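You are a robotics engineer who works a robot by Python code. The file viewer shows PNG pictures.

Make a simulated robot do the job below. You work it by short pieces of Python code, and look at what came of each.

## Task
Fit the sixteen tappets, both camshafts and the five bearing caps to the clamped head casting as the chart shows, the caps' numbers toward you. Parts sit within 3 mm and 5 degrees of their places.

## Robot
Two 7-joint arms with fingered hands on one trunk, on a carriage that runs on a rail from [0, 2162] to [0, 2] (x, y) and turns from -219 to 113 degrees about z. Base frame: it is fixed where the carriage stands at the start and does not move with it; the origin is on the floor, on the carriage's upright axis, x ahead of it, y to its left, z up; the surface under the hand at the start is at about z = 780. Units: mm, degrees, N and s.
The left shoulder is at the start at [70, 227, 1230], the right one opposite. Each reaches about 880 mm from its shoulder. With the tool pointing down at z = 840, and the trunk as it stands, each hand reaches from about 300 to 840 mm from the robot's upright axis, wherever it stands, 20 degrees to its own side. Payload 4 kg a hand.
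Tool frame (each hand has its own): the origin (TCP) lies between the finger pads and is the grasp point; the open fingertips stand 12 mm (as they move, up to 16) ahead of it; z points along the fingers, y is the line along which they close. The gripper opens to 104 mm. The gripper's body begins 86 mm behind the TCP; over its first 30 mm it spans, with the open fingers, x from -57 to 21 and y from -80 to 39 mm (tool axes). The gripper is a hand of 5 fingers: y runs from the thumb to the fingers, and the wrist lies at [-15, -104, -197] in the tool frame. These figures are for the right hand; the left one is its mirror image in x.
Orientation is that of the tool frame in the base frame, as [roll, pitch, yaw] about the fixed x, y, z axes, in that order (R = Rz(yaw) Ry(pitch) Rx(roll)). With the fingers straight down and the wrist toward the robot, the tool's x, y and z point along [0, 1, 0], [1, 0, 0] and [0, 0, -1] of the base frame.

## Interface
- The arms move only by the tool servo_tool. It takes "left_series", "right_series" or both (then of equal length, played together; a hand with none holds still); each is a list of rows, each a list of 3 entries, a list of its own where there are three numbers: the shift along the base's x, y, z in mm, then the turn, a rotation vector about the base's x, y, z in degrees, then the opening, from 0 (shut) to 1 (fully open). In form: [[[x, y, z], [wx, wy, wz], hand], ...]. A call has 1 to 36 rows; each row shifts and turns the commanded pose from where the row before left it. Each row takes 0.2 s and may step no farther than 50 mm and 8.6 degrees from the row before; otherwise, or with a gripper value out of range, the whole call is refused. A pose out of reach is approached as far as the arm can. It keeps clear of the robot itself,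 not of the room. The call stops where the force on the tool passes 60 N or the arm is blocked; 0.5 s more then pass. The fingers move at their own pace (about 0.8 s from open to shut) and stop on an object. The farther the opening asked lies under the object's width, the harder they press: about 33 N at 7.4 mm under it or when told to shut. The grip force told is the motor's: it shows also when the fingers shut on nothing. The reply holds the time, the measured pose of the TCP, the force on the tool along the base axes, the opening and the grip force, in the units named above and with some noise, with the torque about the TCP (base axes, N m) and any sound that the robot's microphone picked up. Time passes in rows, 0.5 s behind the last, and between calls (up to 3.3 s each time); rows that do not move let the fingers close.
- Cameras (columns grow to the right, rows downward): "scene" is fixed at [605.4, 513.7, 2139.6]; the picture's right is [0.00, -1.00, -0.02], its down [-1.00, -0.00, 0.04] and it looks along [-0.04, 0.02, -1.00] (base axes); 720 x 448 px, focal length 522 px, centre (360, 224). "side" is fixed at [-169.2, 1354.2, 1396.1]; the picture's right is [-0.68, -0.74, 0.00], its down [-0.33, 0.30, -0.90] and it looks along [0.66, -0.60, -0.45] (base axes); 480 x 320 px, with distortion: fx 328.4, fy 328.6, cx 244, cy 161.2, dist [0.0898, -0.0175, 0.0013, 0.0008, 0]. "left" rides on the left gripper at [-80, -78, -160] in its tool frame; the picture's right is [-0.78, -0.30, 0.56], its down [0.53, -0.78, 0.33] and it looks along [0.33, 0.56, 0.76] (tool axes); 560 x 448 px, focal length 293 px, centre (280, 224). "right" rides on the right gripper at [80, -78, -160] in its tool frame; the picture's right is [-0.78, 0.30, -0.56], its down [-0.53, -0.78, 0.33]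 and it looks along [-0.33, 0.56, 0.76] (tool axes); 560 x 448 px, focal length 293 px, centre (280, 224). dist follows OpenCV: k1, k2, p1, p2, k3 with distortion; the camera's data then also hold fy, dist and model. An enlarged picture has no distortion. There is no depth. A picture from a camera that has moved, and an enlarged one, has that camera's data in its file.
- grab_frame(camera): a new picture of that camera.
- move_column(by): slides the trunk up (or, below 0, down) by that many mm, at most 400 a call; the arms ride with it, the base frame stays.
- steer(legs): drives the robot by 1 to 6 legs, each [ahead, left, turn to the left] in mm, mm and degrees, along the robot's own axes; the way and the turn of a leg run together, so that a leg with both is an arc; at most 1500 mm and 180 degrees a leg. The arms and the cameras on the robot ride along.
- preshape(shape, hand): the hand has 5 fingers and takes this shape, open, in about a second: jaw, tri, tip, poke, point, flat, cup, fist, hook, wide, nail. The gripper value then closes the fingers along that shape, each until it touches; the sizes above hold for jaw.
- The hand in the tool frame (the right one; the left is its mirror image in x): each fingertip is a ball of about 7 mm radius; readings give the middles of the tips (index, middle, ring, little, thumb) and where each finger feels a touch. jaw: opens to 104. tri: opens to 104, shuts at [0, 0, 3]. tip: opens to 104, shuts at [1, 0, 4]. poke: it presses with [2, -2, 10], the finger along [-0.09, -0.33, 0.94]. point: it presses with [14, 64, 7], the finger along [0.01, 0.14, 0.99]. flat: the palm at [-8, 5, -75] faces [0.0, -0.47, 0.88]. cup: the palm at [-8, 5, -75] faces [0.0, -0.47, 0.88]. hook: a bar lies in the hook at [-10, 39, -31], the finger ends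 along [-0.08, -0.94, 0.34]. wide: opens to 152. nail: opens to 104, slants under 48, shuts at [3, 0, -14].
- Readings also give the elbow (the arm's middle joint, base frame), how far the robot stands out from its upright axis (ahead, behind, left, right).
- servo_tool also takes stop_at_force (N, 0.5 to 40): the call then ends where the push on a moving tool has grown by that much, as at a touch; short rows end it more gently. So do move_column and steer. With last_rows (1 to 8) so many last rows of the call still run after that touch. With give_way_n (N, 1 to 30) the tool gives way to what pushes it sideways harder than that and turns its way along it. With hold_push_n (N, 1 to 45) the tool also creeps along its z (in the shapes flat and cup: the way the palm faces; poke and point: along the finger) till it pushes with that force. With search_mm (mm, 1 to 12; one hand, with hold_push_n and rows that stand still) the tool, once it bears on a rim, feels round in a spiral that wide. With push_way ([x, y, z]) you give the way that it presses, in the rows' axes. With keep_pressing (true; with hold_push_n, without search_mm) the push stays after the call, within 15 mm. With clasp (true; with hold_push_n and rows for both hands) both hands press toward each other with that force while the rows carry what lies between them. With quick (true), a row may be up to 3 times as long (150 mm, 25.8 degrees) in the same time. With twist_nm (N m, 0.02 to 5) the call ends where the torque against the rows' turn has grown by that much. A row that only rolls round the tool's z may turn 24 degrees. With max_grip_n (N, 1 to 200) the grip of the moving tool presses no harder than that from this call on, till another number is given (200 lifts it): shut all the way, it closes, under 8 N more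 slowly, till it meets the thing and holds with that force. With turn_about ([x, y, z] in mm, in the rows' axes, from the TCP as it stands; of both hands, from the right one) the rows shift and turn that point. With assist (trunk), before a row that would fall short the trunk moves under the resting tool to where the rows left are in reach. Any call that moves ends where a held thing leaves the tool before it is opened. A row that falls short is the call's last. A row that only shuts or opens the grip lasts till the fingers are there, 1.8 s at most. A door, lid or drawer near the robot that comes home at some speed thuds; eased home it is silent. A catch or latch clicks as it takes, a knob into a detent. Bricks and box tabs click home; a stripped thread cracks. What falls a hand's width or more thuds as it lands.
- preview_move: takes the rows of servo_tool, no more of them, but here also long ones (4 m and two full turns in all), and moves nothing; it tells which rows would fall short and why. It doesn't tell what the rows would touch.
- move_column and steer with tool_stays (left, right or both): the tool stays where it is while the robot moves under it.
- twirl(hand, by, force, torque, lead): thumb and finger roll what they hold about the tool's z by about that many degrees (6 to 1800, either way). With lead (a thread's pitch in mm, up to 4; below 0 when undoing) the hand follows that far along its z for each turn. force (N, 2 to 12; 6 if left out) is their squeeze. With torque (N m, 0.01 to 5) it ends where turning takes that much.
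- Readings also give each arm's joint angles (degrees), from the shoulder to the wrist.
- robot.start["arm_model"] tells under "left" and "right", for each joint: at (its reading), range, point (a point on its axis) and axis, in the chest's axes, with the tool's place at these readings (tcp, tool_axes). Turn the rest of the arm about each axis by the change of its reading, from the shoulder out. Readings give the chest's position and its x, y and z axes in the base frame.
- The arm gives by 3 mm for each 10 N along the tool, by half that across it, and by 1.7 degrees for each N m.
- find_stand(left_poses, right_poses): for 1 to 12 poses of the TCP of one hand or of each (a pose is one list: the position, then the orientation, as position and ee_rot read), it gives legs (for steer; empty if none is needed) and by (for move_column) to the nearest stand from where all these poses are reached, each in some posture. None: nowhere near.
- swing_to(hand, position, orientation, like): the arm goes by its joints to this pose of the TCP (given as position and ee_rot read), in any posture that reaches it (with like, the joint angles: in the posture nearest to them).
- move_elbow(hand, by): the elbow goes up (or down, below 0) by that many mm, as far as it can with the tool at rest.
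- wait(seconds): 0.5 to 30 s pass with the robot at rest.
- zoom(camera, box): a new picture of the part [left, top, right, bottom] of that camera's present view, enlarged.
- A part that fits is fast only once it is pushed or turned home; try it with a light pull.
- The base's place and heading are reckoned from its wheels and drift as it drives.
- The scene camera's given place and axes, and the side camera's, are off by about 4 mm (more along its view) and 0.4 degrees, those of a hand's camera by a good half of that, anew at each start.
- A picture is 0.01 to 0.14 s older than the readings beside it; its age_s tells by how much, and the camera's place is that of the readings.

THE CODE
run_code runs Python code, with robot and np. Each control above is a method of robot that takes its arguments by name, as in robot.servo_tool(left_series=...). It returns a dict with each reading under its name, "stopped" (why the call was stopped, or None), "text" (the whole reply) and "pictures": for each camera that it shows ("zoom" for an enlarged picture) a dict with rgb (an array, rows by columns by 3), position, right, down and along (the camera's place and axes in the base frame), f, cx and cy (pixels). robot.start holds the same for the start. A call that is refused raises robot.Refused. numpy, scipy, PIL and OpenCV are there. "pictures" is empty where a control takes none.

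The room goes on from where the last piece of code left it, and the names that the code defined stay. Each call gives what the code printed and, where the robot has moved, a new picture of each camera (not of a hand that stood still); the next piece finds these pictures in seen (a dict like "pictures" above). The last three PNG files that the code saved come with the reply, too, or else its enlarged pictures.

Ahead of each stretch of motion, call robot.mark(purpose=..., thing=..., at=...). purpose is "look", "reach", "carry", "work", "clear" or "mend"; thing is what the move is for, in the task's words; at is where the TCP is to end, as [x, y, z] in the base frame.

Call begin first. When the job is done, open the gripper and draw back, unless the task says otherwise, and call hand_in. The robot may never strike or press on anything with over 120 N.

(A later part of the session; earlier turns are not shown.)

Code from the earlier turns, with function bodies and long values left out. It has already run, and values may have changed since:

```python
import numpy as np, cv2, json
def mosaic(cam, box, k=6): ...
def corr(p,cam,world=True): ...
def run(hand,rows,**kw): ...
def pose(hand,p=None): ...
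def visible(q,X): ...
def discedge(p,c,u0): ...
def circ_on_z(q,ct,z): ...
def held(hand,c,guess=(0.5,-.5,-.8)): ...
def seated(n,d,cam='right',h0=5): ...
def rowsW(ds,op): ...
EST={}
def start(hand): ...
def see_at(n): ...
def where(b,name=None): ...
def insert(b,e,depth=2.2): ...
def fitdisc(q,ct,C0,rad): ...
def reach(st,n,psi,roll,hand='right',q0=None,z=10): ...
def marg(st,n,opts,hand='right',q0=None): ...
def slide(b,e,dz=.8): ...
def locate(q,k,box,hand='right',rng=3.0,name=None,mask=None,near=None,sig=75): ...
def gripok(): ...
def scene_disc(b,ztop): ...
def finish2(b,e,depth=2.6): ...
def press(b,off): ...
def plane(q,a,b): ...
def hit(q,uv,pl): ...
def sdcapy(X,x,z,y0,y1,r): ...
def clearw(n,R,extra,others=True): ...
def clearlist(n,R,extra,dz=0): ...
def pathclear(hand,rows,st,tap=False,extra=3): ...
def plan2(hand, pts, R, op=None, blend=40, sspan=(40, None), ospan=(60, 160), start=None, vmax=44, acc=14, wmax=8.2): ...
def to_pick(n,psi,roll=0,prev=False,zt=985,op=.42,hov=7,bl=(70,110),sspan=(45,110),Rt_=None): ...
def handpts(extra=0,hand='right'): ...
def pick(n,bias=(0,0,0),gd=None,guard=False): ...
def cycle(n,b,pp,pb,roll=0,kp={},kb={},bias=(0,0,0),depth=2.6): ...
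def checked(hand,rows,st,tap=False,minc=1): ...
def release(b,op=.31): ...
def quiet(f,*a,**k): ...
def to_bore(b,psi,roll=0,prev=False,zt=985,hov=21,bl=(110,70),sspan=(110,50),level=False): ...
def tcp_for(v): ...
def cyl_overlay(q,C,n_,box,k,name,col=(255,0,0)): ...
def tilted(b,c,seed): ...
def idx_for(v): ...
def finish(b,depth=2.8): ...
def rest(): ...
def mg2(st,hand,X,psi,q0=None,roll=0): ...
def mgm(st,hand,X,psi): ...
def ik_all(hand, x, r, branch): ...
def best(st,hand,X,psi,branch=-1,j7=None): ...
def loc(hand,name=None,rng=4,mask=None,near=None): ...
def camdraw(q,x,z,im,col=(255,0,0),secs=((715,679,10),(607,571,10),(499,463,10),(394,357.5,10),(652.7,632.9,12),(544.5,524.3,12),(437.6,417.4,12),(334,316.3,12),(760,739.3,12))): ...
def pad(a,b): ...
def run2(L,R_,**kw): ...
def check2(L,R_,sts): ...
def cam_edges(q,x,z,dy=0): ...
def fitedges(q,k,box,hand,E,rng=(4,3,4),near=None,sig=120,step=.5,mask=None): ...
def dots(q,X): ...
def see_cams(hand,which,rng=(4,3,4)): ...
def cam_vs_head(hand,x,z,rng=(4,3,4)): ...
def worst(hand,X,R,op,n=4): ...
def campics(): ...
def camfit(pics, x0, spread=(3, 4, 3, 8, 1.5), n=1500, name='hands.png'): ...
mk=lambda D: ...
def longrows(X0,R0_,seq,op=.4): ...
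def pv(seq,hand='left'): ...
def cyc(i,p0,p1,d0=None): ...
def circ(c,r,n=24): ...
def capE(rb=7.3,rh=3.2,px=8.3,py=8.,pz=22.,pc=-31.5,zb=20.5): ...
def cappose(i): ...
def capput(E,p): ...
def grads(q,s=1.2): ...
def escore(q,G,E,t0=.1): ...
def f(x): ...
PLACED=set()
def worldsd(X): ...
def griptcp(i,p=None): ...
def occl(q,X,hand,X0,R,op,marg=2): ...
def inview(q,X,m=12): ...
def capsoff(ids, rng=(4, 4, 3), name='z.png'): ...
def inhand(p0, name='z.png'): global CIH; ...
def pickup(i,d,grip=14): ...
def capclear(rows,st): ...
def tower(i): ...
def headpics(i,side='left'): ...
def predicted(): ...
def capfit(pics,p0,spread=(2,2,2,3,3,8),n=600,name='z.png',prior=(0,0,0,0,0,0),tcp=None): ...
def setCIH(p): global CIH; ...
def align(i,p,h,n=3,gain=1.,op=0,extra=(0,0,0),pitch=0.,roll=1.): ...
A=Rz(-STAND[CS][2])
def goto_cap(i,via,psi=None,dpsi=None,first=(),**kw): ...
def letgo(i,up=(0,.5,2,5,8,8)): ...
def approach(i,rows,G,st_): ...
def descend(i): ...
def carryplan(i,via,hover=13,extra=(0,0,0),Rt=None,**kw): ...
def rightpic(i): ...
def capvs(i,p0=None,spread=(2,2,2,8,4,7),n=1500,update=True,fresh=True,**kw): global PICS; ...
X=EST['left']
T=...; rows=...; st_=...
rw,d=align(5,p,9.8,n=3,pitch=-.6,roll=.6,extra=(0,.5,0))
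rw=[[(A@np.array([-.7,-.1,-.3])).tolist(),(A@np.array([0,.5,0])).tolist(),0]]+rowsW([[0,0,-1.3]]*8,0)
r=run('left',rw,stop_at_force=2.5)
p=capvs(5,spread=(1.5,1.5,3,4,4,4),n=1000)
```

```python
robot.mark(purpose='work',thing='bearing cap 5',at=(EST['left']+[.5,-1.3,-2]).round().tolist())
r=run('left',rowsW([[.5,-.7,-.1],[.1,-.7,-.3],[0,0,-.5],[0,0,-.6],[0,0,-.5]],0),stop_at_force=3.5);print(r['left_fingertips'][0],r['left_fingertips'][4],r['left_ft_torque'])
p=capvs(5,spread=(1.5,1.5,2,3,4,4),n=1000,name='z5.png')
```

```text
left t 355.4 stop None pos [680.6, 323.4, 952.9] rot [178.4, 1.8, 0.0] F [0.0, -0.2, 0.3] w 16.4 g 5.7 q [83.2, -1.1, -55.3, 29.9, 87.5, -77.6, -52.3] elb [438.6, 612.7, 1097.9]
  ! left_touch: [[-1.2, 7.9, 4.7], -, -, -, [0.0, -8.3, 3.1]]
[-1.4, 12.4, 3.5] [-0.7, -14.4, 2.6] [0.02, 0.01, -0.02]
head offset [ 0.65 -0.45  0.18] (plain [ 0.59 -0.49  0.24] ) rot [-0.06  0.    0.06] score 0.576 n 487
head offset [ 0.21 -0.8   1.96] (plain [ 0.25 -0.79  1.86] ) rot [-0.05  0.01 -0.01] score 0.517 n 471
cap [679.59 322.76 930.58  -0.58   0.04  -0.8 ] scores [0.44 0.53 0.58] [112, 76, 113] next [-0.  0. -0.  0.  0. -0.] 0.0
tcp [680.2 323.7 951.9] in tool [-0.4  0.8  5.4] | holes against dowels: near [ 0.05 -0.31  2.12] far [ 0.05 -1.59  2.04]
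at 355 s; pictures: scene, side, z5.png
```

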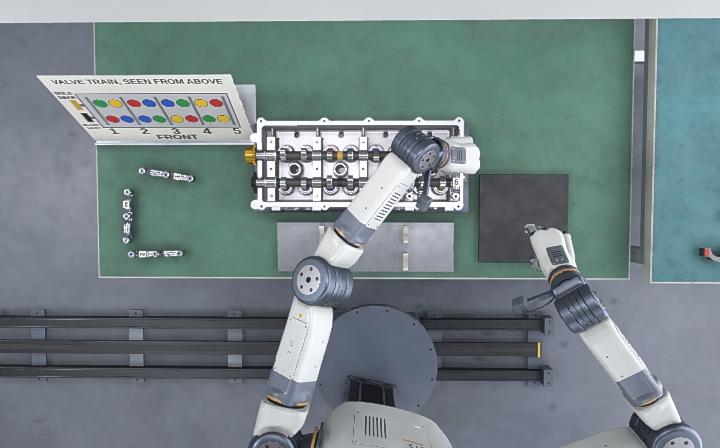

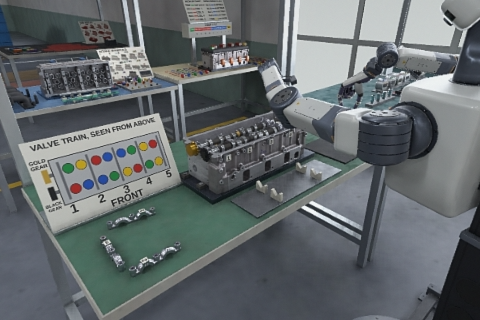

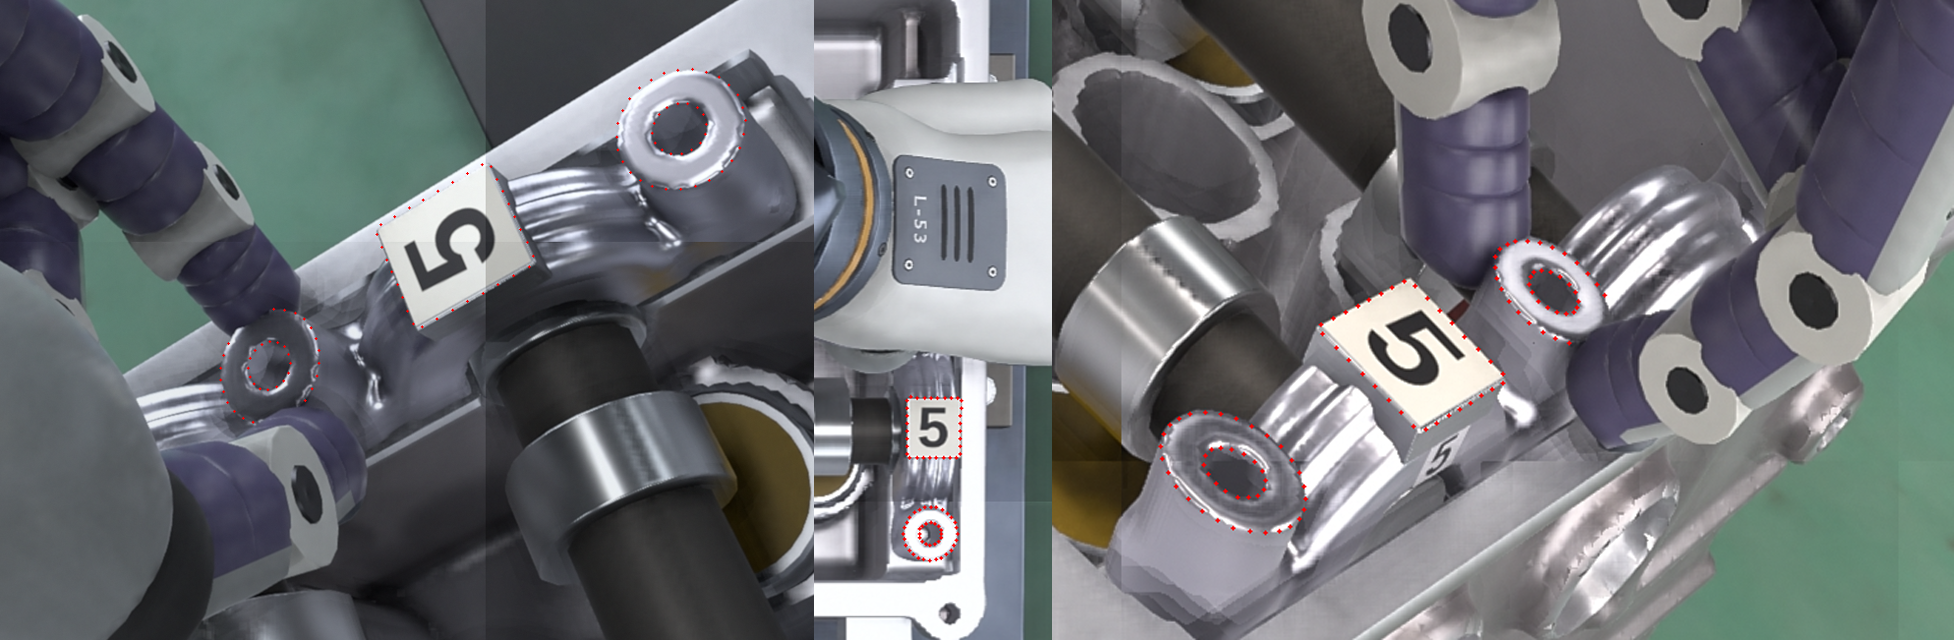

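```python
p=letgo(5,up=(.3,1,2,5,8,8))
```

```text
left t 357.6 stop None pos [679.8, 323.1, 977.0] rot [178.4, 1.8, 0.0] F [-0.2, -0.3, -0.9] w 26.2 g 0.2 q [85.3, -1.3, -54.5, 29.6, 87.4, -79.4, -51.2] elb [440.5, 611.8, 1112.4]
head offset [ 0.63 -0.69  1.12] (plain [ 0.75 -0.72  0.95] ) rot [-0.03 -0.03  0.01] score 0.557 n 546
head offset [ 1.03 -0.44  1.1 ] (plain [ 1.   -0.43  1.05] ) rot [-0.02 -0.03  0.02] score 0.522 n 471
cap [679.89 323.37 928.72  -0.47   0.04  -0.26] scores [0.49 0.61 0.56] [102, 76, 128] next [ 0. -0. -0. -0. -0.  0.] 0.0
tcp [679.3 323.8 975.7] in tool [-0.4  0.8  5.4] | holes against dowels: near [0.35 0.34 0.26] far [ 0.35 -0.7   0.18]
at 358 s; pictures: scene, left, side
```

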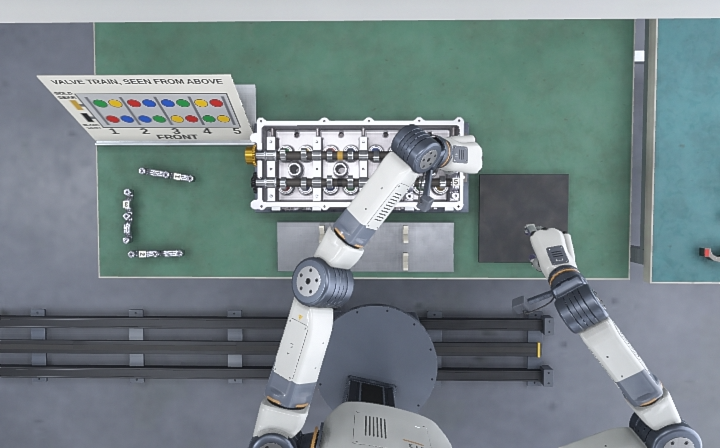

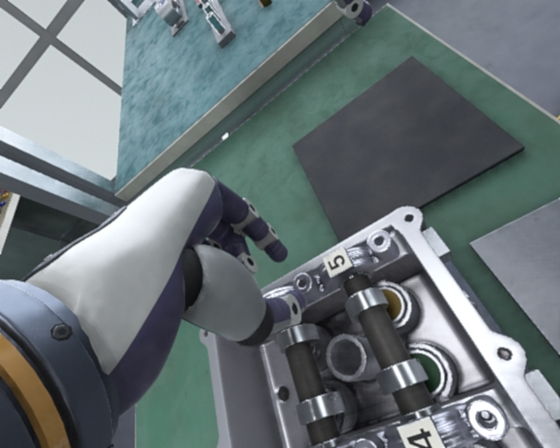

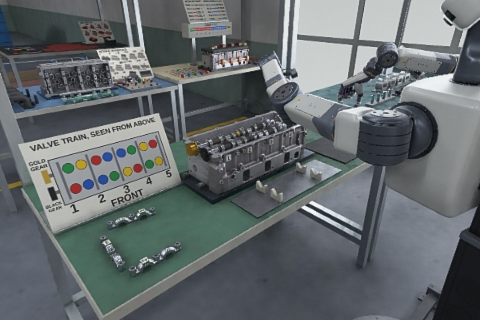

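```python
X=EST['left'];rows,G,st_=goto_cap(1,[[X[0]-3,X[1]+20,1003],[660,900,1003]],blend=60,sspan=(120,30),ospan=(40,160))
if approach(1,rows,G,st_) and np.abs((G-EST['left'])[:2]).max()<4:
    d,r=descend(1)
    if r['stopped'] is None and np.abs(d).max()<2.5: p=pickup(1,d*.7,grip=6)
```

```text
rows 22 clear [15, 22, 34, 38, 40, 45, 46, 45, 45, 44, 44, 36, 37, 46, 72, 103, 93, 81, 68, 41, 20, 13]
left t 362.4 stop None pos [674.5, 1044.8, 823.6] rot [-179.7, 0.2, 80.6] F [-0.1, -0.2, -1.1] w 37.2 g 0.2 q [44.3, 73.2, -44.3, 55.6, 94.7, -50.4, -25.8] elb [265.7, 1003.5, 1057.4]
caps offset [ 0.37  0.95 -0.33] score 0.87 160 tcp [ 675.7 1044.7  823.3]
to grip [ -0.3   2.8 -23.3] [ 0.13 -0.33  0.2 ]
left t 363.9 stop None pos [675.6, 1049.5, 799.8] rot [-179.7, 0.2, 80.6] F [0.6, 0.2, -0.1] w 32.4 g 0.0 q [42.5, 71.4, -43.8, 52.7, 95.9, -48.5, -28.7] elb [270.6, 999.5, 1044.7]
caps offset [ 0.02  1.09 -0.12] score 0.83 164 tcp [ 675.8 1048.6  799.6]
to grip [-0.5 -1.1  0.4]
left t 365.4 stop None pos [675.1, 1048.2, 800.1] rot [-179.7, 0.1, 80.6] F [-0.6, 0.5, 0.2] w 18.9 g 5.8 q [42.4, 71.5, -43.8, 53.1, 95.8, -48.4, -28.3] elb [269.7, 997.3, 1048.8]
  ! left_touch: [[-0.7, 7.5, 3.0], -, -, -, [0.1, -7.6, 2.6]]
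[-1.5, 14.1, 2.9] [0.1, -14.2, 2.4] True
left t 366.7 stop None pos [674.7, 1047.8, 823.2] rot [-179.7, 0.2, 80.6] F [-0.1, -0.2, -0.4] w 16.9 g 6.2 q [44.0, 72.9, -43.4, 54.9, 94.6, -50.6, -26.4] elb [267.2, 1002.4, 1055.0]
  ! left_touch: [[-1.1, 8.7, 3.1], -, -, -, [0.0, -8.5, 3.1]]
cap [ 676.29 1047.24  801.83   79.96   -2.8     5.9 ] scores [0.58] [113] next [ 0.  0. -0.  0. -0. -0.] 0.0
in tool [-0.4   0.91  4.  ]
at 367 s; pictures: scene, left, side, z.png
```

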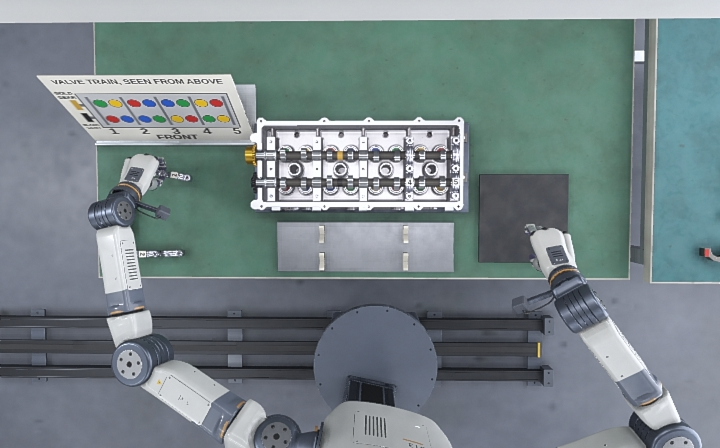

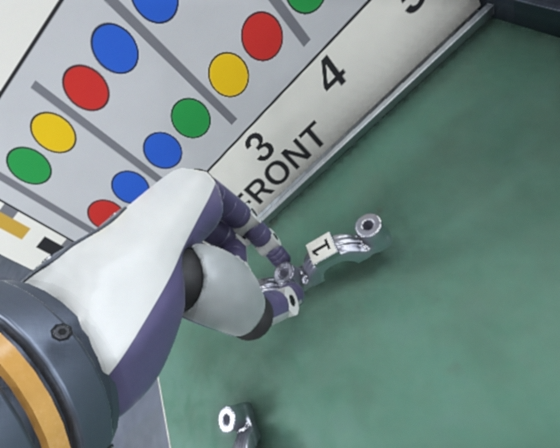

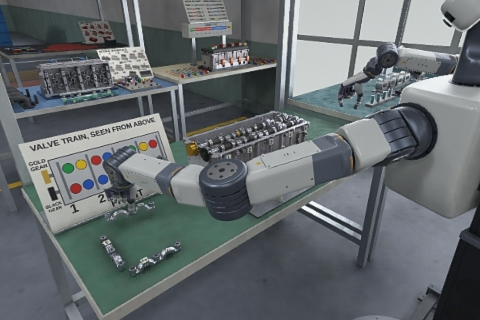

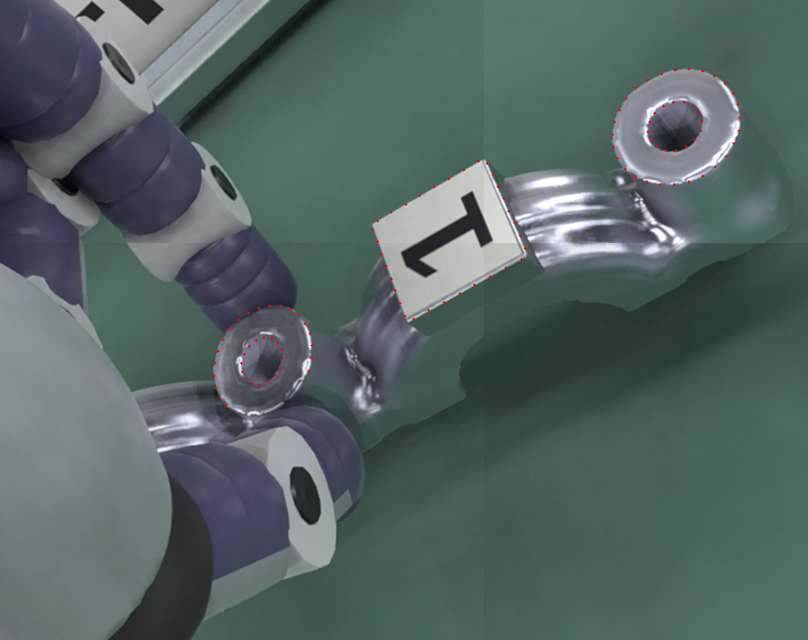

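```python
setCIH(p*[1,1,1,1,.75,.85])
X=EST['left'];rows,T,st_=carryplan(1,[[X[0]-8,X[1]-4,930],[670,880,1012]],hover=15,blend=60,sspan=(40,45),vmax=40,acc=11)
if checked('left',rows,st_) and min(capclear(rows,st_)[:-4])>10:
    robot.mark(purpose='carry',thing='bearing cap 1',at=(T-[0,0,15]).round().tolist())
    r=run('left',rows);EST['left']=T.copy();print(r['left_fingertips'][0],r['left_fingertips'][4]);p=capvs(1,name='z1.png')
```

```text
17 cap clear [21, 30, 50, 80, 88, 86, 82, 79, 77, 75, 64, 51, 36, 28, 26, 9, 2]
rows 17 clear [33, 42, 62, 80, 89, 93, 94, 95, 96, 98, 81, 64, 50, 42, 35, 20, 14]
left t 370.5 stop None pos [680.3, 749.2, 964.6] rot [175.3, 2.4, 0.5] F [0.6, 0.5, 0.0] w 17.5 g 5.9 q [70.9, 46.4, -41.1, 52.4, 99.4, -100.0, -71.0] elb [393.3, 889.6, 1065.8]
  ! left_touch: [[-1.0, 7.6, 3.0], -, -, -, [0.3, -7.2, 2.7]]
[-0.8, 13.5, 2.9] [0.1, -14.2, 2.4]
head offset [-0.61 -0.6  -0.31] (plain [-0.85 -0.38  0.2 ] ) rot [-0.04 -0.01 -0.05] score 0.653 n 1691
cap [679.45 748.02 944.49   0.62  -0.73   0.23] scores [0.58 0.68] [114, 76] next [ 0. -0. -0.  0. -0.  0.] 0.0
tcp [680.4 749.4 964.4] in tool [-0.8  1.   4. ] | holes against dowels: near [-0.56 -1.67 15.19] far [-0.58 -0.31 16.8 ]
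at 370 s; pictures: scene, left, side, z1.png
```

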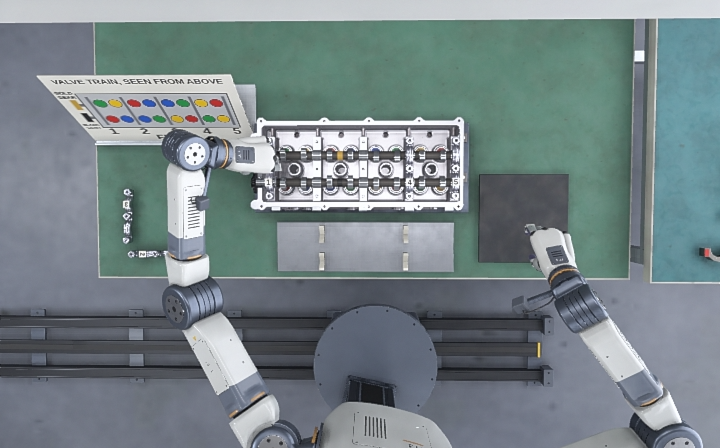

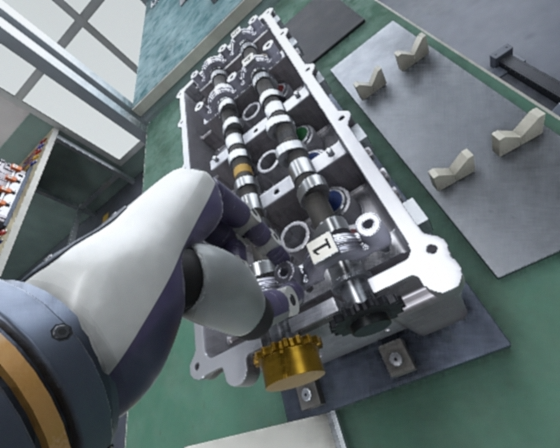

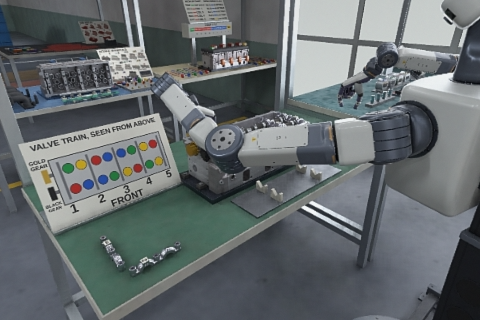

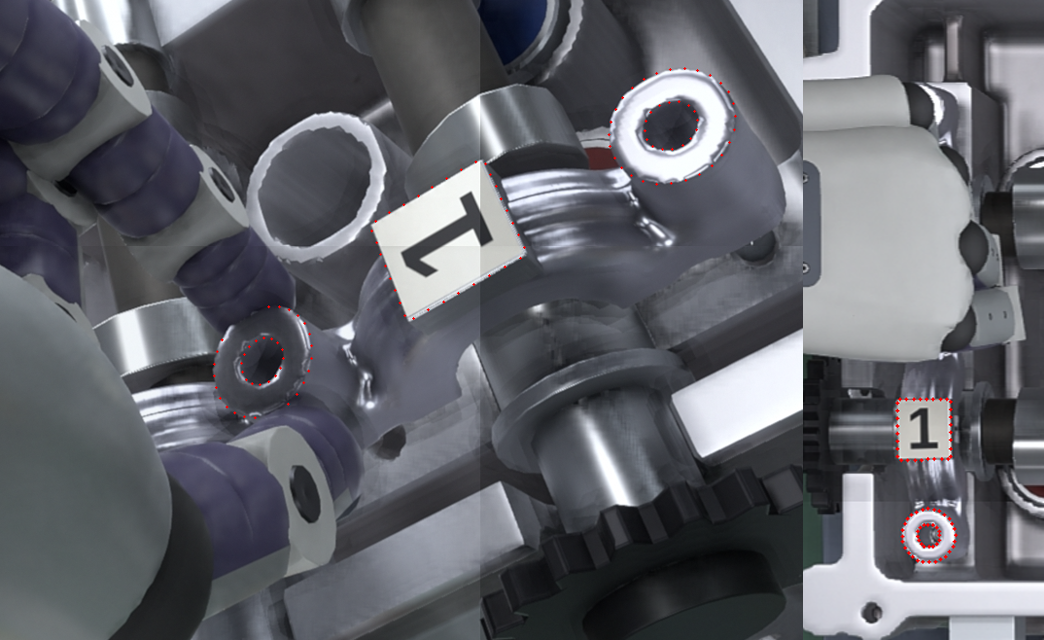

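```python
def holes(i,p):
    H=capput(np.array([[-63,0,0,1,0,0],[63,0,0,1,0,0.]]),p)[:,:3]-tower(i);return H[0]-[-63,0,0],H[1]-[63,0,0]
def near(i,p,name):
    robot.mark(purpose='carry',thing='bearing cap %d'%i,at=(EST['left']+tower(i)-p[:3]).round().tolist())
    rw,d=align(i,p,9.8,n=3,pitch=p[4]*.4,roll=.6)
    for k,(fy,fz) in enumerate(((.6,.25),(.4,.45),(0,.3))): rw[k][0]=(A@(d*[fy,fy,fz])).tolist()
    r=run('left',rw,stop_at_force=3);EST['left']=EST['left']+d;print(r['left_fingertips'][0],r['left_fingertips'][4]);return capvs(i,spread=(1.5,1.5,2,5,3,4),n=900,name=name)
def lower(i,p,name):
    rw,d=align(i,p,p[2]-928.5-.3,n=1,pitch=p[4]*.6,roll=.4)
    r=run('left',rw+rowsW([[0,0,-1.3]]*int(np.ceil((p[2]-928.5+1.5)/1.3)),0),stop_at_force=2.5);print(r['left_fingertips'][0],r['left_fingertips'][4],r['left_ft_torque'])
    return capvs(i,spread=(1.5,1.5,3,4,4,4),n=1000,name=name)
p=near(1,p,'z1a.png');hn,hf=holes(1,p)
if max(np.abs(hn[:2]).max(),np.abs(hf[:2]).max())<2.2: p=lower(1,p,'z1b.png')
```

```text
move [ 0.74  1.03 -6.21] turn [-0.14  0.44 -0.62]
left t 371.3 stop None pos [681.2, 751.5, 958.8] rot [175.3, 2.9, 0.3] F [-0.1, 0.3, -1.2] w 17.5 g 6.2 q [71.0, 45.8, -41.3, 50.6, 99.2, -100.5, -72.5] elb [391.9, 891.1, 1063.8]
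  ! left_touch: [[-0.7, 8.3, 2.3], -, -, -, [-0.1, -8.2, 3.8]]
[-0.8, 13.5, 2.9] [0.1, -14.2, 2.4]
head offset [-0.69 -0.84 -0.14] (plain [-0.71 -0.66  0.34] ) rot [-0.04 -0.01  0.02] score 0.648 n 1664
cap [680.66 750.07 938.16   0.18  -0.04   0.26] scores [0.58 0.67] [116, 76] next [-0.  0. -0.  0.  0.  0.] 0.0
tcp [681.7 751.3 957.7] in tool [-0.9  0.9  3.7] | holes against dowels: near [0.45 0.87 9.62] far [0.45 1.27 9.71]
move [-0.44 -1.04 -0.3 ] turn [-0.11  0.02 -0.18]
left t 373.9 stop stopped in row 10 (left hand): the force on the tool changed by as much as was asked; the commanded pose now lies on the row's line, as far along as the tool got pos [681.2, 750.0, 949.1] rot [174.8, 2.8, 0.1] F [1.1, -2.1, 0.0] w 14.5 g 5.9 q [69.9, 45.8, -40.9, 50.5, 99.3, -99.8, -73.2] elb [393.3, 888.5, 1060.3]
  ! left_touch: [[-1.2, 9.2, 2.1], -, -, -, [-1.2, -11.1, 3.8]]
[-1.0, 14.0, 3.8] [-0.1, -12.8, 1.8] [0.0, -0.01, 0.05]
head offset [ 0.27 -0.86 -0.49] (plain [ 0.2  -0.61 -0.06] ) rot [-0.04 -0.02 -0.  ] score 0.639 n 1623
cap [680.72 748.44 929.45  -0.03   0.01  -0.47] scores [0.57 0.69] [116, 76] next [-0.  0.  0.  0. -0.  0.] 0.0
tcp [681.3 750.7 949.7] in tool [-0.4  1.8  4.5] | holes against dowels: near [ 0.49 -0.73  0.95] far [ 0.49 -0.79  0.94]
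at 374 s; pictures: scene, left, side, z1a.png, z1b.png
```

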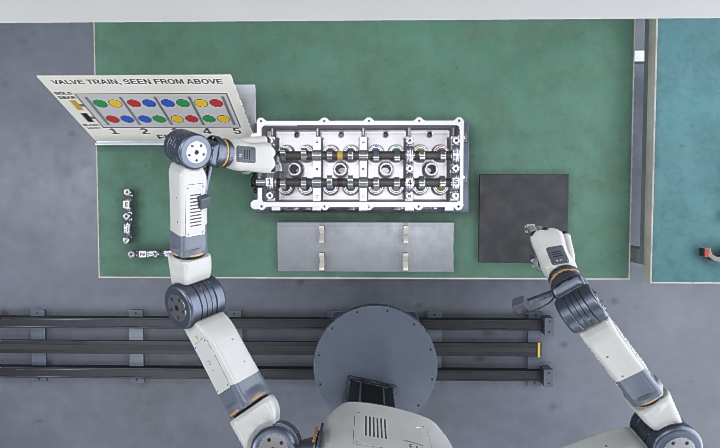

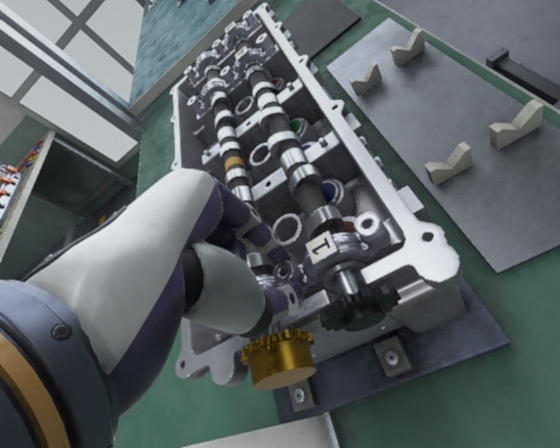

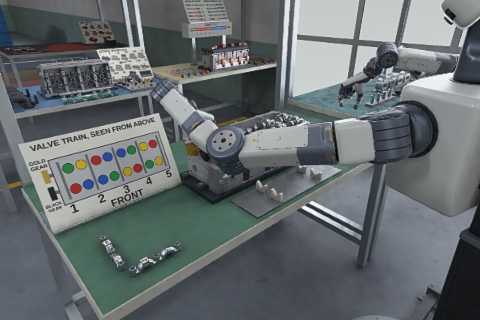

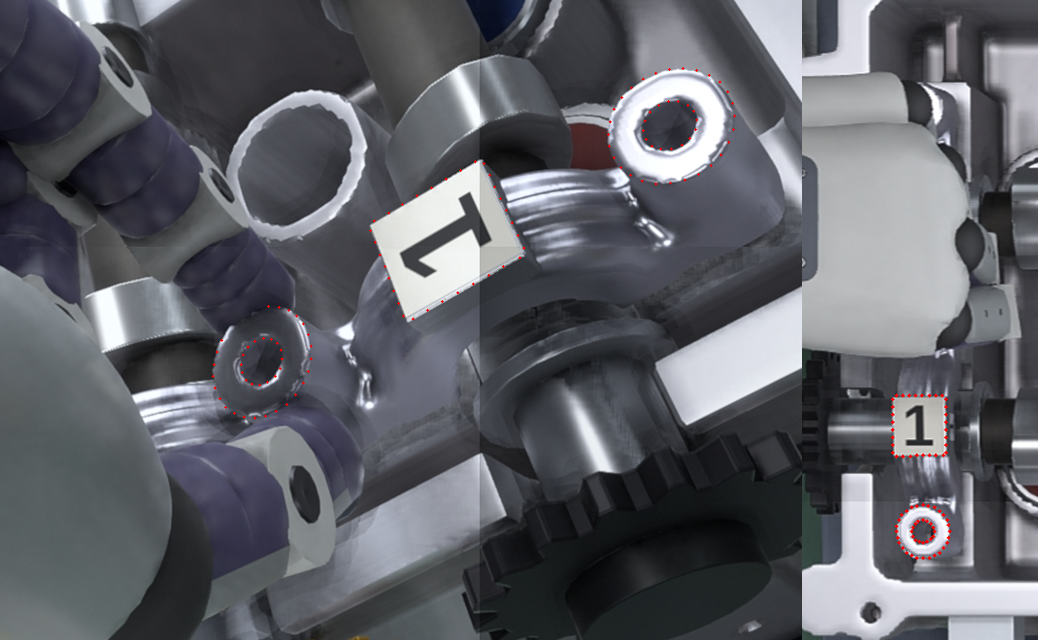

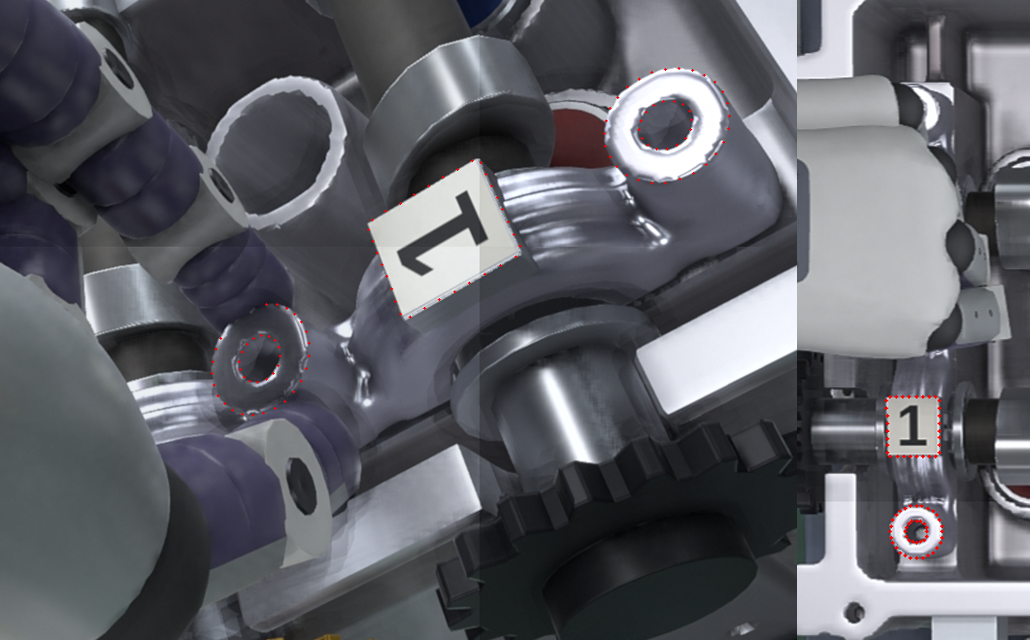

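```python
def letgo(i,up=(0,.5,2,5,8,8),name='zz.png',op=.22):
    robot.mark(purpose='clear',thing='bearing cap %d'%i,at=(EST['left']+[0,0,sum(up)]).round().tolist())
    r=run('left',rowsW([[0,0,u] for u in up],op));EST['left']=EST['left']+[0,0,sum(up)];PLACED.add(i)
    return capvs(i,p0=np.r_[tower(i)+[0,0,.5],0,0,0],spread=(1,1,2,2,2,3),n=500,update=False,name=name)
p=letgo(1,up=(.6,1.4,3,5,7,7),name='z1c.png',op=.21)
```

```text
left t 376.1 stop None pos [681.9, 751.1, 974.9] rot [174.8, 2.8, 0.1] F [0.6, -0.2, 0.0] w 21.7 g 0.0 q [72.4, 45.6, -40.5, 50.2, 99.0, -101.9, -71.6] elb [396.2, 886.5, 1071.8]
head offset [0.42 0.15 0.46] (plain [0.45 0.58 1.23] ) rot [-0.05 -0.04 -0.02] score 0.662 n 1721
cap [680.76 748.45 929.53  -0.04  -0.1   -0.96] scores [0.59 0.69] [104, 76] next [ 0.  0.  0.  0. -0.  0.] 0.0
tcp [681.2 751.9 974.6] in tool [-0.4  1.8  4.5] | holes against dowels: near [ 0.56 -0.84  0.92] far [ 0.56 -0.94  1.15]
at 376 s; pictures: scene, left, side, z1c.png
```

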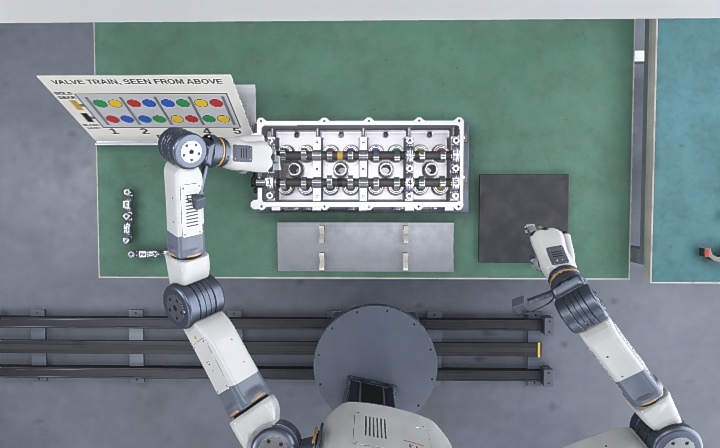

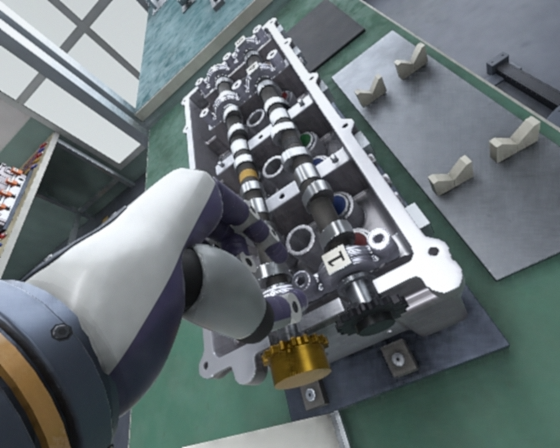

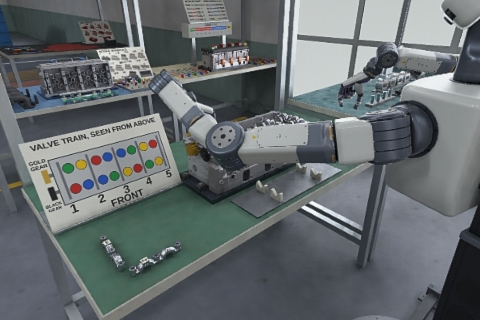

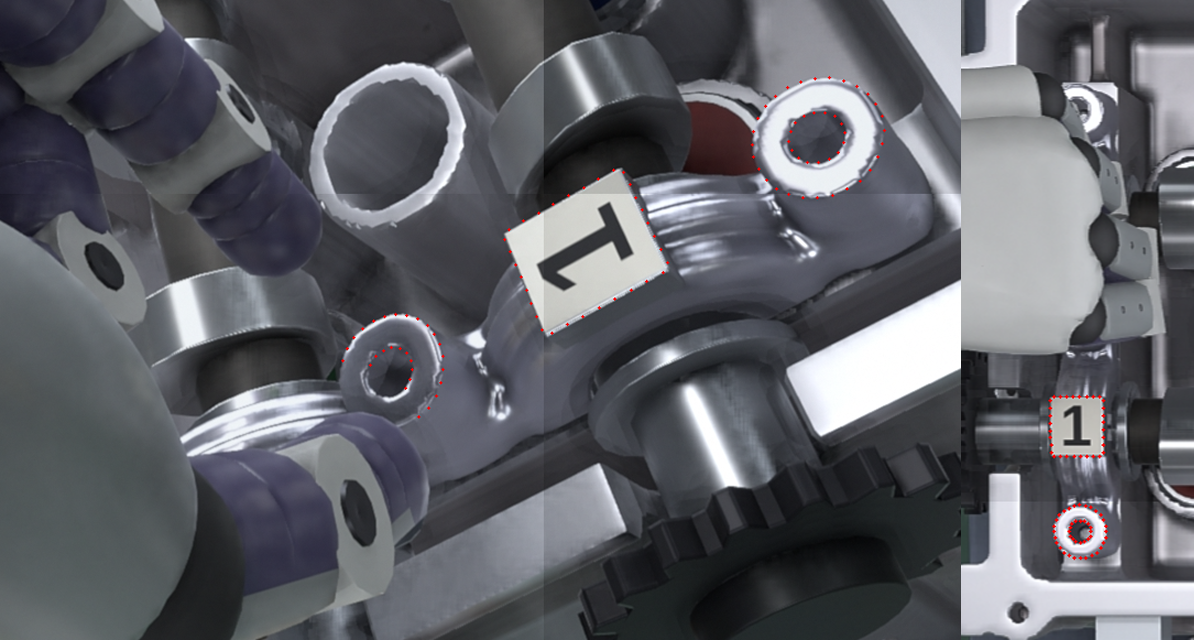

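```python
X=EST['left'];rows,G,st_=goto_cap(3,[[X[0]-3,X[1]+10,1003],[590,1080,985]],blend=70,sspan=(20,25),ospan=(40,160))
print(np.sum([x[1] for x in rows],0))
if np.sum([x[1][2] for x in rows])>150 and approach(3,rows,G,st_) and np.abs((G-EST['left'])[:2]).max()<4:
    d,r=descend(3)
    if r['stopped'] is None and np.abs(d).max()<2.5: p=pickup(3,d*.7,grip=6)
```

```text
[  4.605   8.11  176.847]
rows 27 clear [15, 23, 32, 37, 42, 52, 65, 80, 97, 115, 133, 152, 155, 159, 163, 168, 173, 169, 157, 144, 130, 116, 98, 71, 39, 19, 12]
left t 382.1 stop None pos [566.4, 1153.3, 818.3] rot [-179.7, 0.1, 176.8] F [0.1, 0.1, 0.2] w 34.9 g 0.1 q [31.6, 79.9, -40.6, 69.7, 47.3, -78.0, 92.6] elb [230.7, 1023.8, 1081.3]
caps offset [-0.84  1.    0.23] score 0.85 194 tcp [ 569.4 1151.6  818.8]
to grip [ -3.3   1.2 -20.9] [0.26 0.14 0.62]
left t 383.4 stop None pos [562.4, 1153.2, 797.7] rot [-179.7, 0.2, 176.8] F [-0.2, -1.2, -0.4] w 33.6 g 0.0 q [29.4, 79.2, -41.2, 69.2, 47.2, -75.7, 94.3] elb [231.9, 1018.5, 1073.2]
caps offset [-0.65  0.46 -0.68] score 0.79 190 tcp [ 565.3 1151.3  797.8]
to grip [0.7 1.5 0.2]
left t 385.3 stop None pos [564.1, 1154.2, 798.5] rot [-179.7, 0.2, 176.8] F [0.1, -0.8, 0.6] w 11.9 g 5.7 q [29.7, 79.0, -41.2, 68.8, 47.0, -75.7, 94.0] elb [232.0, 1018.7, 1072.7]
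  ! left_touch: [[-0.9, 6.1, 4.2], -, -, -, [-0.3, -9.8, 3.7]]
[-0.7, 11.4, 3.7] [-0.9, -14.6, 2.8] True
left t 386.6 stop None pos [564.9, 1154.0, 819.9] rot [-179.6, 0.2, 177.2] F [-0.2, -1.0, -1.2] w 10.5 g 6.1 q [30.8, 80.4, -40.1, 70.1, 47.7, -78.1, 93.0] elb [228.5, 1023.4, 1080.5]
  ! left_touch: [[-0.9, 7.7, 4.3], -, -, -, [-0.7, -9.0, 2.8]]
cap [ 566.01 1151.8   801.35  175.7    -0.98    0.63] scores [0.58] [115] next [ 0. -0.  0.  0. -0.  0.] 0.0
in tool [-0.16 -0.51  2.56]
at 387 s; pictures: scene, left, side, z.png
```

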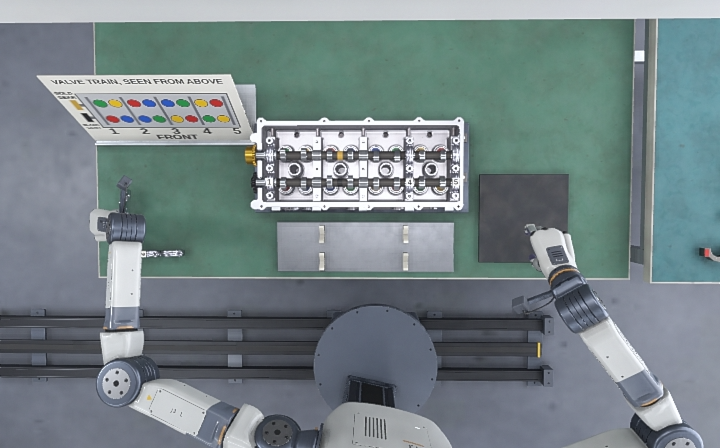

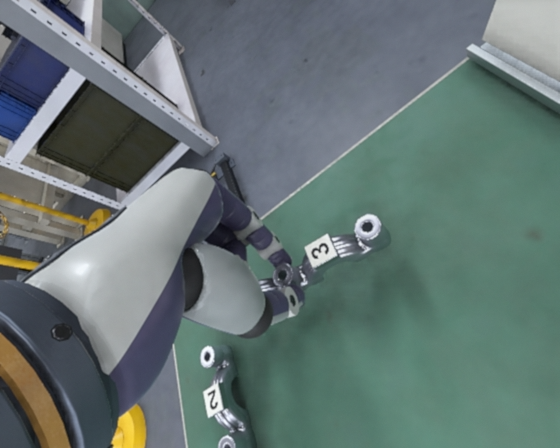

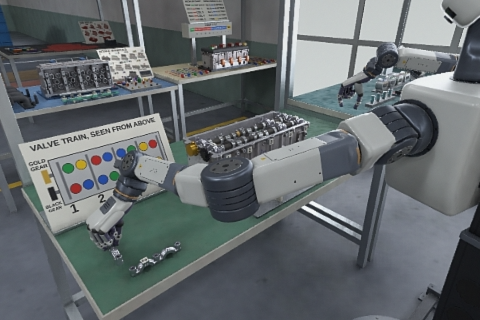

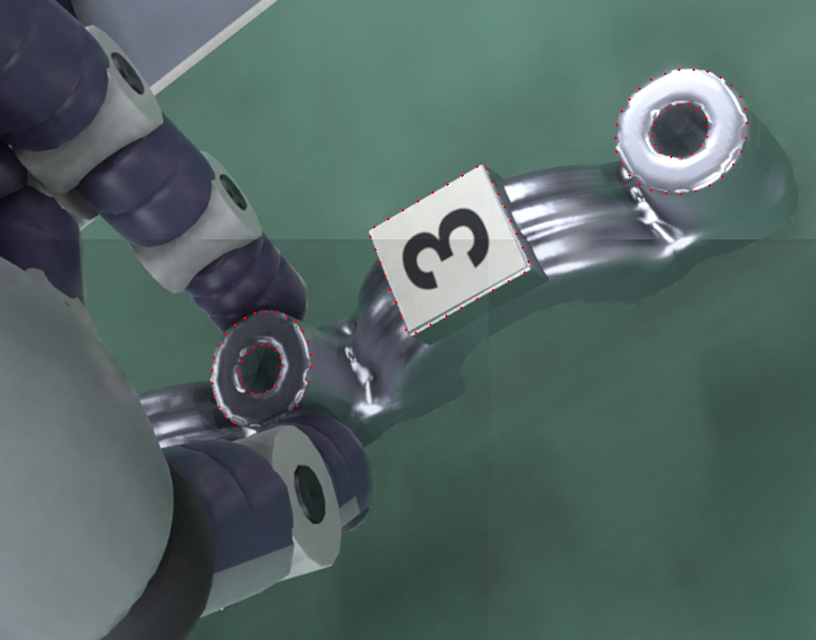

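```python
setCIH(p*[1,1,1,1,.7,.8])
X=EST['left'];rows,T,st_=carryplan(3,[[X[0]+4,X[1]-12,915],[640,880,1018]],hover=14,blend=70,sspan=(35,70),vmax=42,acc=11,wmax=7.5)
print(np.sum([x[1] for x in rows],0))
if np.sum([x[1][2] for x in rows])<-150 and checked('left',rows,st_) and min(capclear(rows,st_)[:-4])>10:
    robot.mark(purpose='carry',thing='bearing cap 3',at=(T-[0,0,14]).round().tolist())
    r=run('left',rows);EST['left']=T.copy();print(r['left_fingertips'][0],r['left_fingertips'][4]);p=capvs(3,name='z3.png')
```

```text
32 cap clear [20, 25, 38, 64, 94, 116, 129, 140, 141, 144, 125, 104, 84, 67, 54, 45, 42, 42, 42, 40, 39, 39, 38, 39, 38, 42, 41, 39, 32, 17, 1, -5]
[  -1.065   -0.726 -175.701]
rows 32 clear [31, 40, 60, 89, 119, 139, 150, 158, 165, 173, 170, 162, 146, 130, 114, 97, 81, 67, 55, 49, 47, 48, 48, 48, 50, 52, 51, 51, 46, 34, 21, 16]
left t 393.4 stop None pos [677.5, 533.5, 961.6] rot [179.5, 0.5, 1.4] F [-1.0, -0.8, -0.7] w 11.4 g 6.5 q [70.4, 27.9, -42.8, 63.8, 85.6, -90.2, -49.0] elb [432.5, 790.1, 1041.9]
  ! left_touch: [[-2.0, 6.9, 3.5], -, -, -, [-0.1, -8.7, 2.7]]
[-0.7, 11.4, 3.7] [-0.9, -14.6, 2.8]
head offset [ 0.43 -0.11 -0.56] (plain [ 0.45 -0.11 -0.5 ] ) rot [-0.02 -0.02 -0.02] score 0.552 n 1228
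cap [676.8  534.44 941.97   0.    -2.26   0.93] scores [0.56 0.62] [116, 76] next [ 0.   0.  -0.   0.  -0.   0.1] 0.0
tcp [677.1 534.2 960.4] in tool [-0.3 -0.3  2.4] | holes against dowels: near [-2.23  0.74 11.  ] far [-2.32  0.74 15.96]
at 393 s; pictures: scene, left, side, z3.png
```

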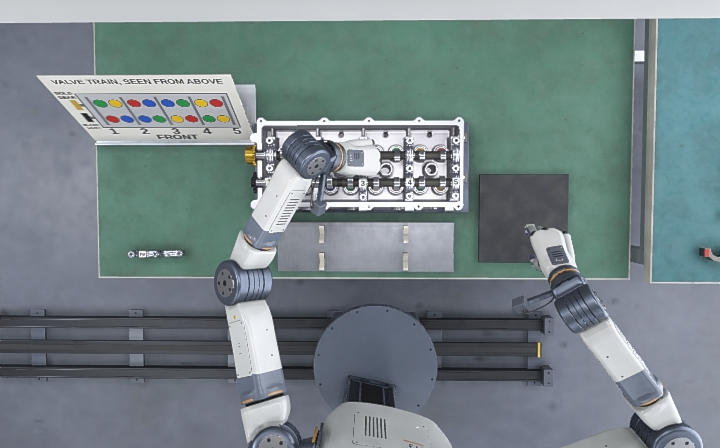

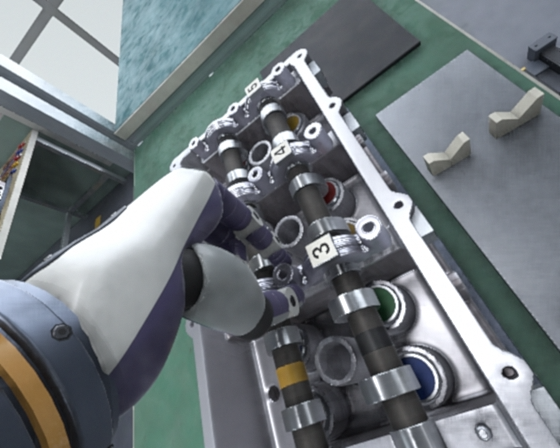

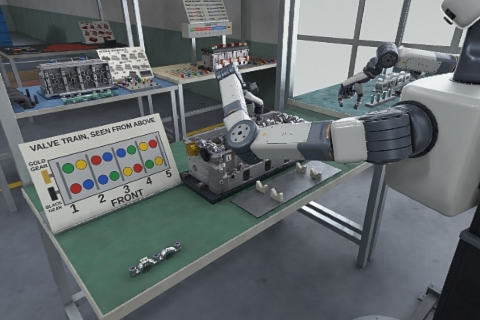

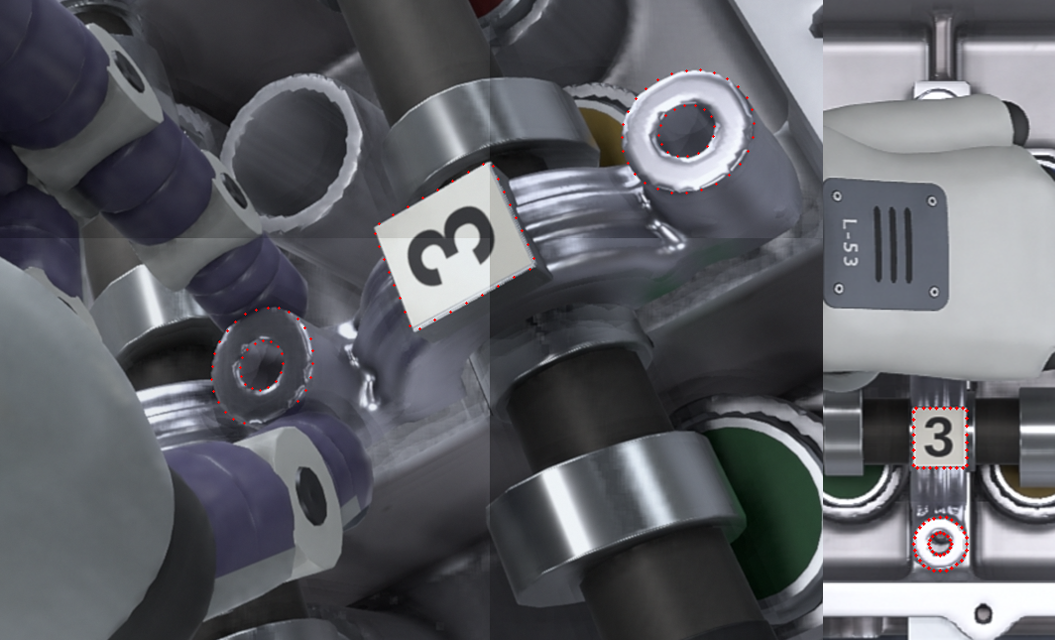

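```python
p=near(3,p,'z3a.png');hn,hf=holes(3,p)
if max(np.abs(hn[:2]).max(),np.abs(hf[:2]).max())<2.2: p=lower(3,p,'z3b.png')
```

```text
move [ 2.71 -0.56 -3.68] turn [-0.56  1.35 -0.02]
left t 394.4 stop None pos [680.5, 533.9, 956.1] rot [179.1, 1.8, 1.5] F [1.1, -0.3, -0.9] w 11.4 g 5.7 q [70.6, 27.2, -42.7, 61.4, 86.2, -90.5, -49.9] elb [432.6, 786.8, 1043.0]
  ! left_touch: [[-1.2, 7.2, 3.9], -, -, -, [0.3, -9.1, 2.1]]
[-0.7, 11.4, 3.7] [-0.9, -14.6, 2.8]
head offset [ 0.8  -0.26  0.04] (plain [ 0.87 -0.31 -0.25] ) rot [ 0.06 -0.01  0.02] score 0.548 n 1239
cap [679.38 535.17 938.22   0.28  -1.15   0.73] scores [0.56 0.62] [116, 76] next [ 0. -0. -0. -0.  0. -0.] 0.0
tcp [679.8 534.8 956.5] in tool [-0.3 -0.4  2.3] | holes against dowels: near [0.01 1.11 8.47] far [-0.02  1.71 10.99]
move [ 0.15 -1.32 -0.3 ] turn [-0.29  0.46 -0.28]
left t 397.1 stop stopped in row 10 (left hand): the force on the tool changed by as much as was asked; the commanded pose now lies on the row's line, as far along as the tool got pos [680.4, 535.1, 948.5] rot [179.1, 2.4, 1.0] F [-0.1, -0.1, 0.6] w 10.9 g 5.9 q [70.1, 26.8, -42.7, 60.3, 86.2, -90.5, -51.1] elb [431.1, 783.0, 1036.9]
  ! left_touch: [[-1.3, 7.1, 4.2], -, -, -, [0.0, -8.8, 3.1]]
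[-0.7, 11.4, 3.7] [-0.9, -14.6, 2.8] [0.05, 0.01, -0.02]
head offset [-0.35 -0.31  0.06] (plain [-0.31 -0.22  0.18] ) rot [ 0.04 -0.02 -0.04] score 0.544 n 1180
cap [679.21 534.44 929.32   0.5    0.06  -0.21] scores [0.55 0.67] [116, 76] next [ 0. -0. -0. -0. -0.  0.] 0.0
tcp [679.8 534.2 947.5] in tool [-0.5 -0.3  2.2] | holes against dowels: near [-0.51 -0.14  0.88] far [-0.51  0.97  0.75]
at 397 s; pictures: scene, left, side, z3a.png, z3b.png
```

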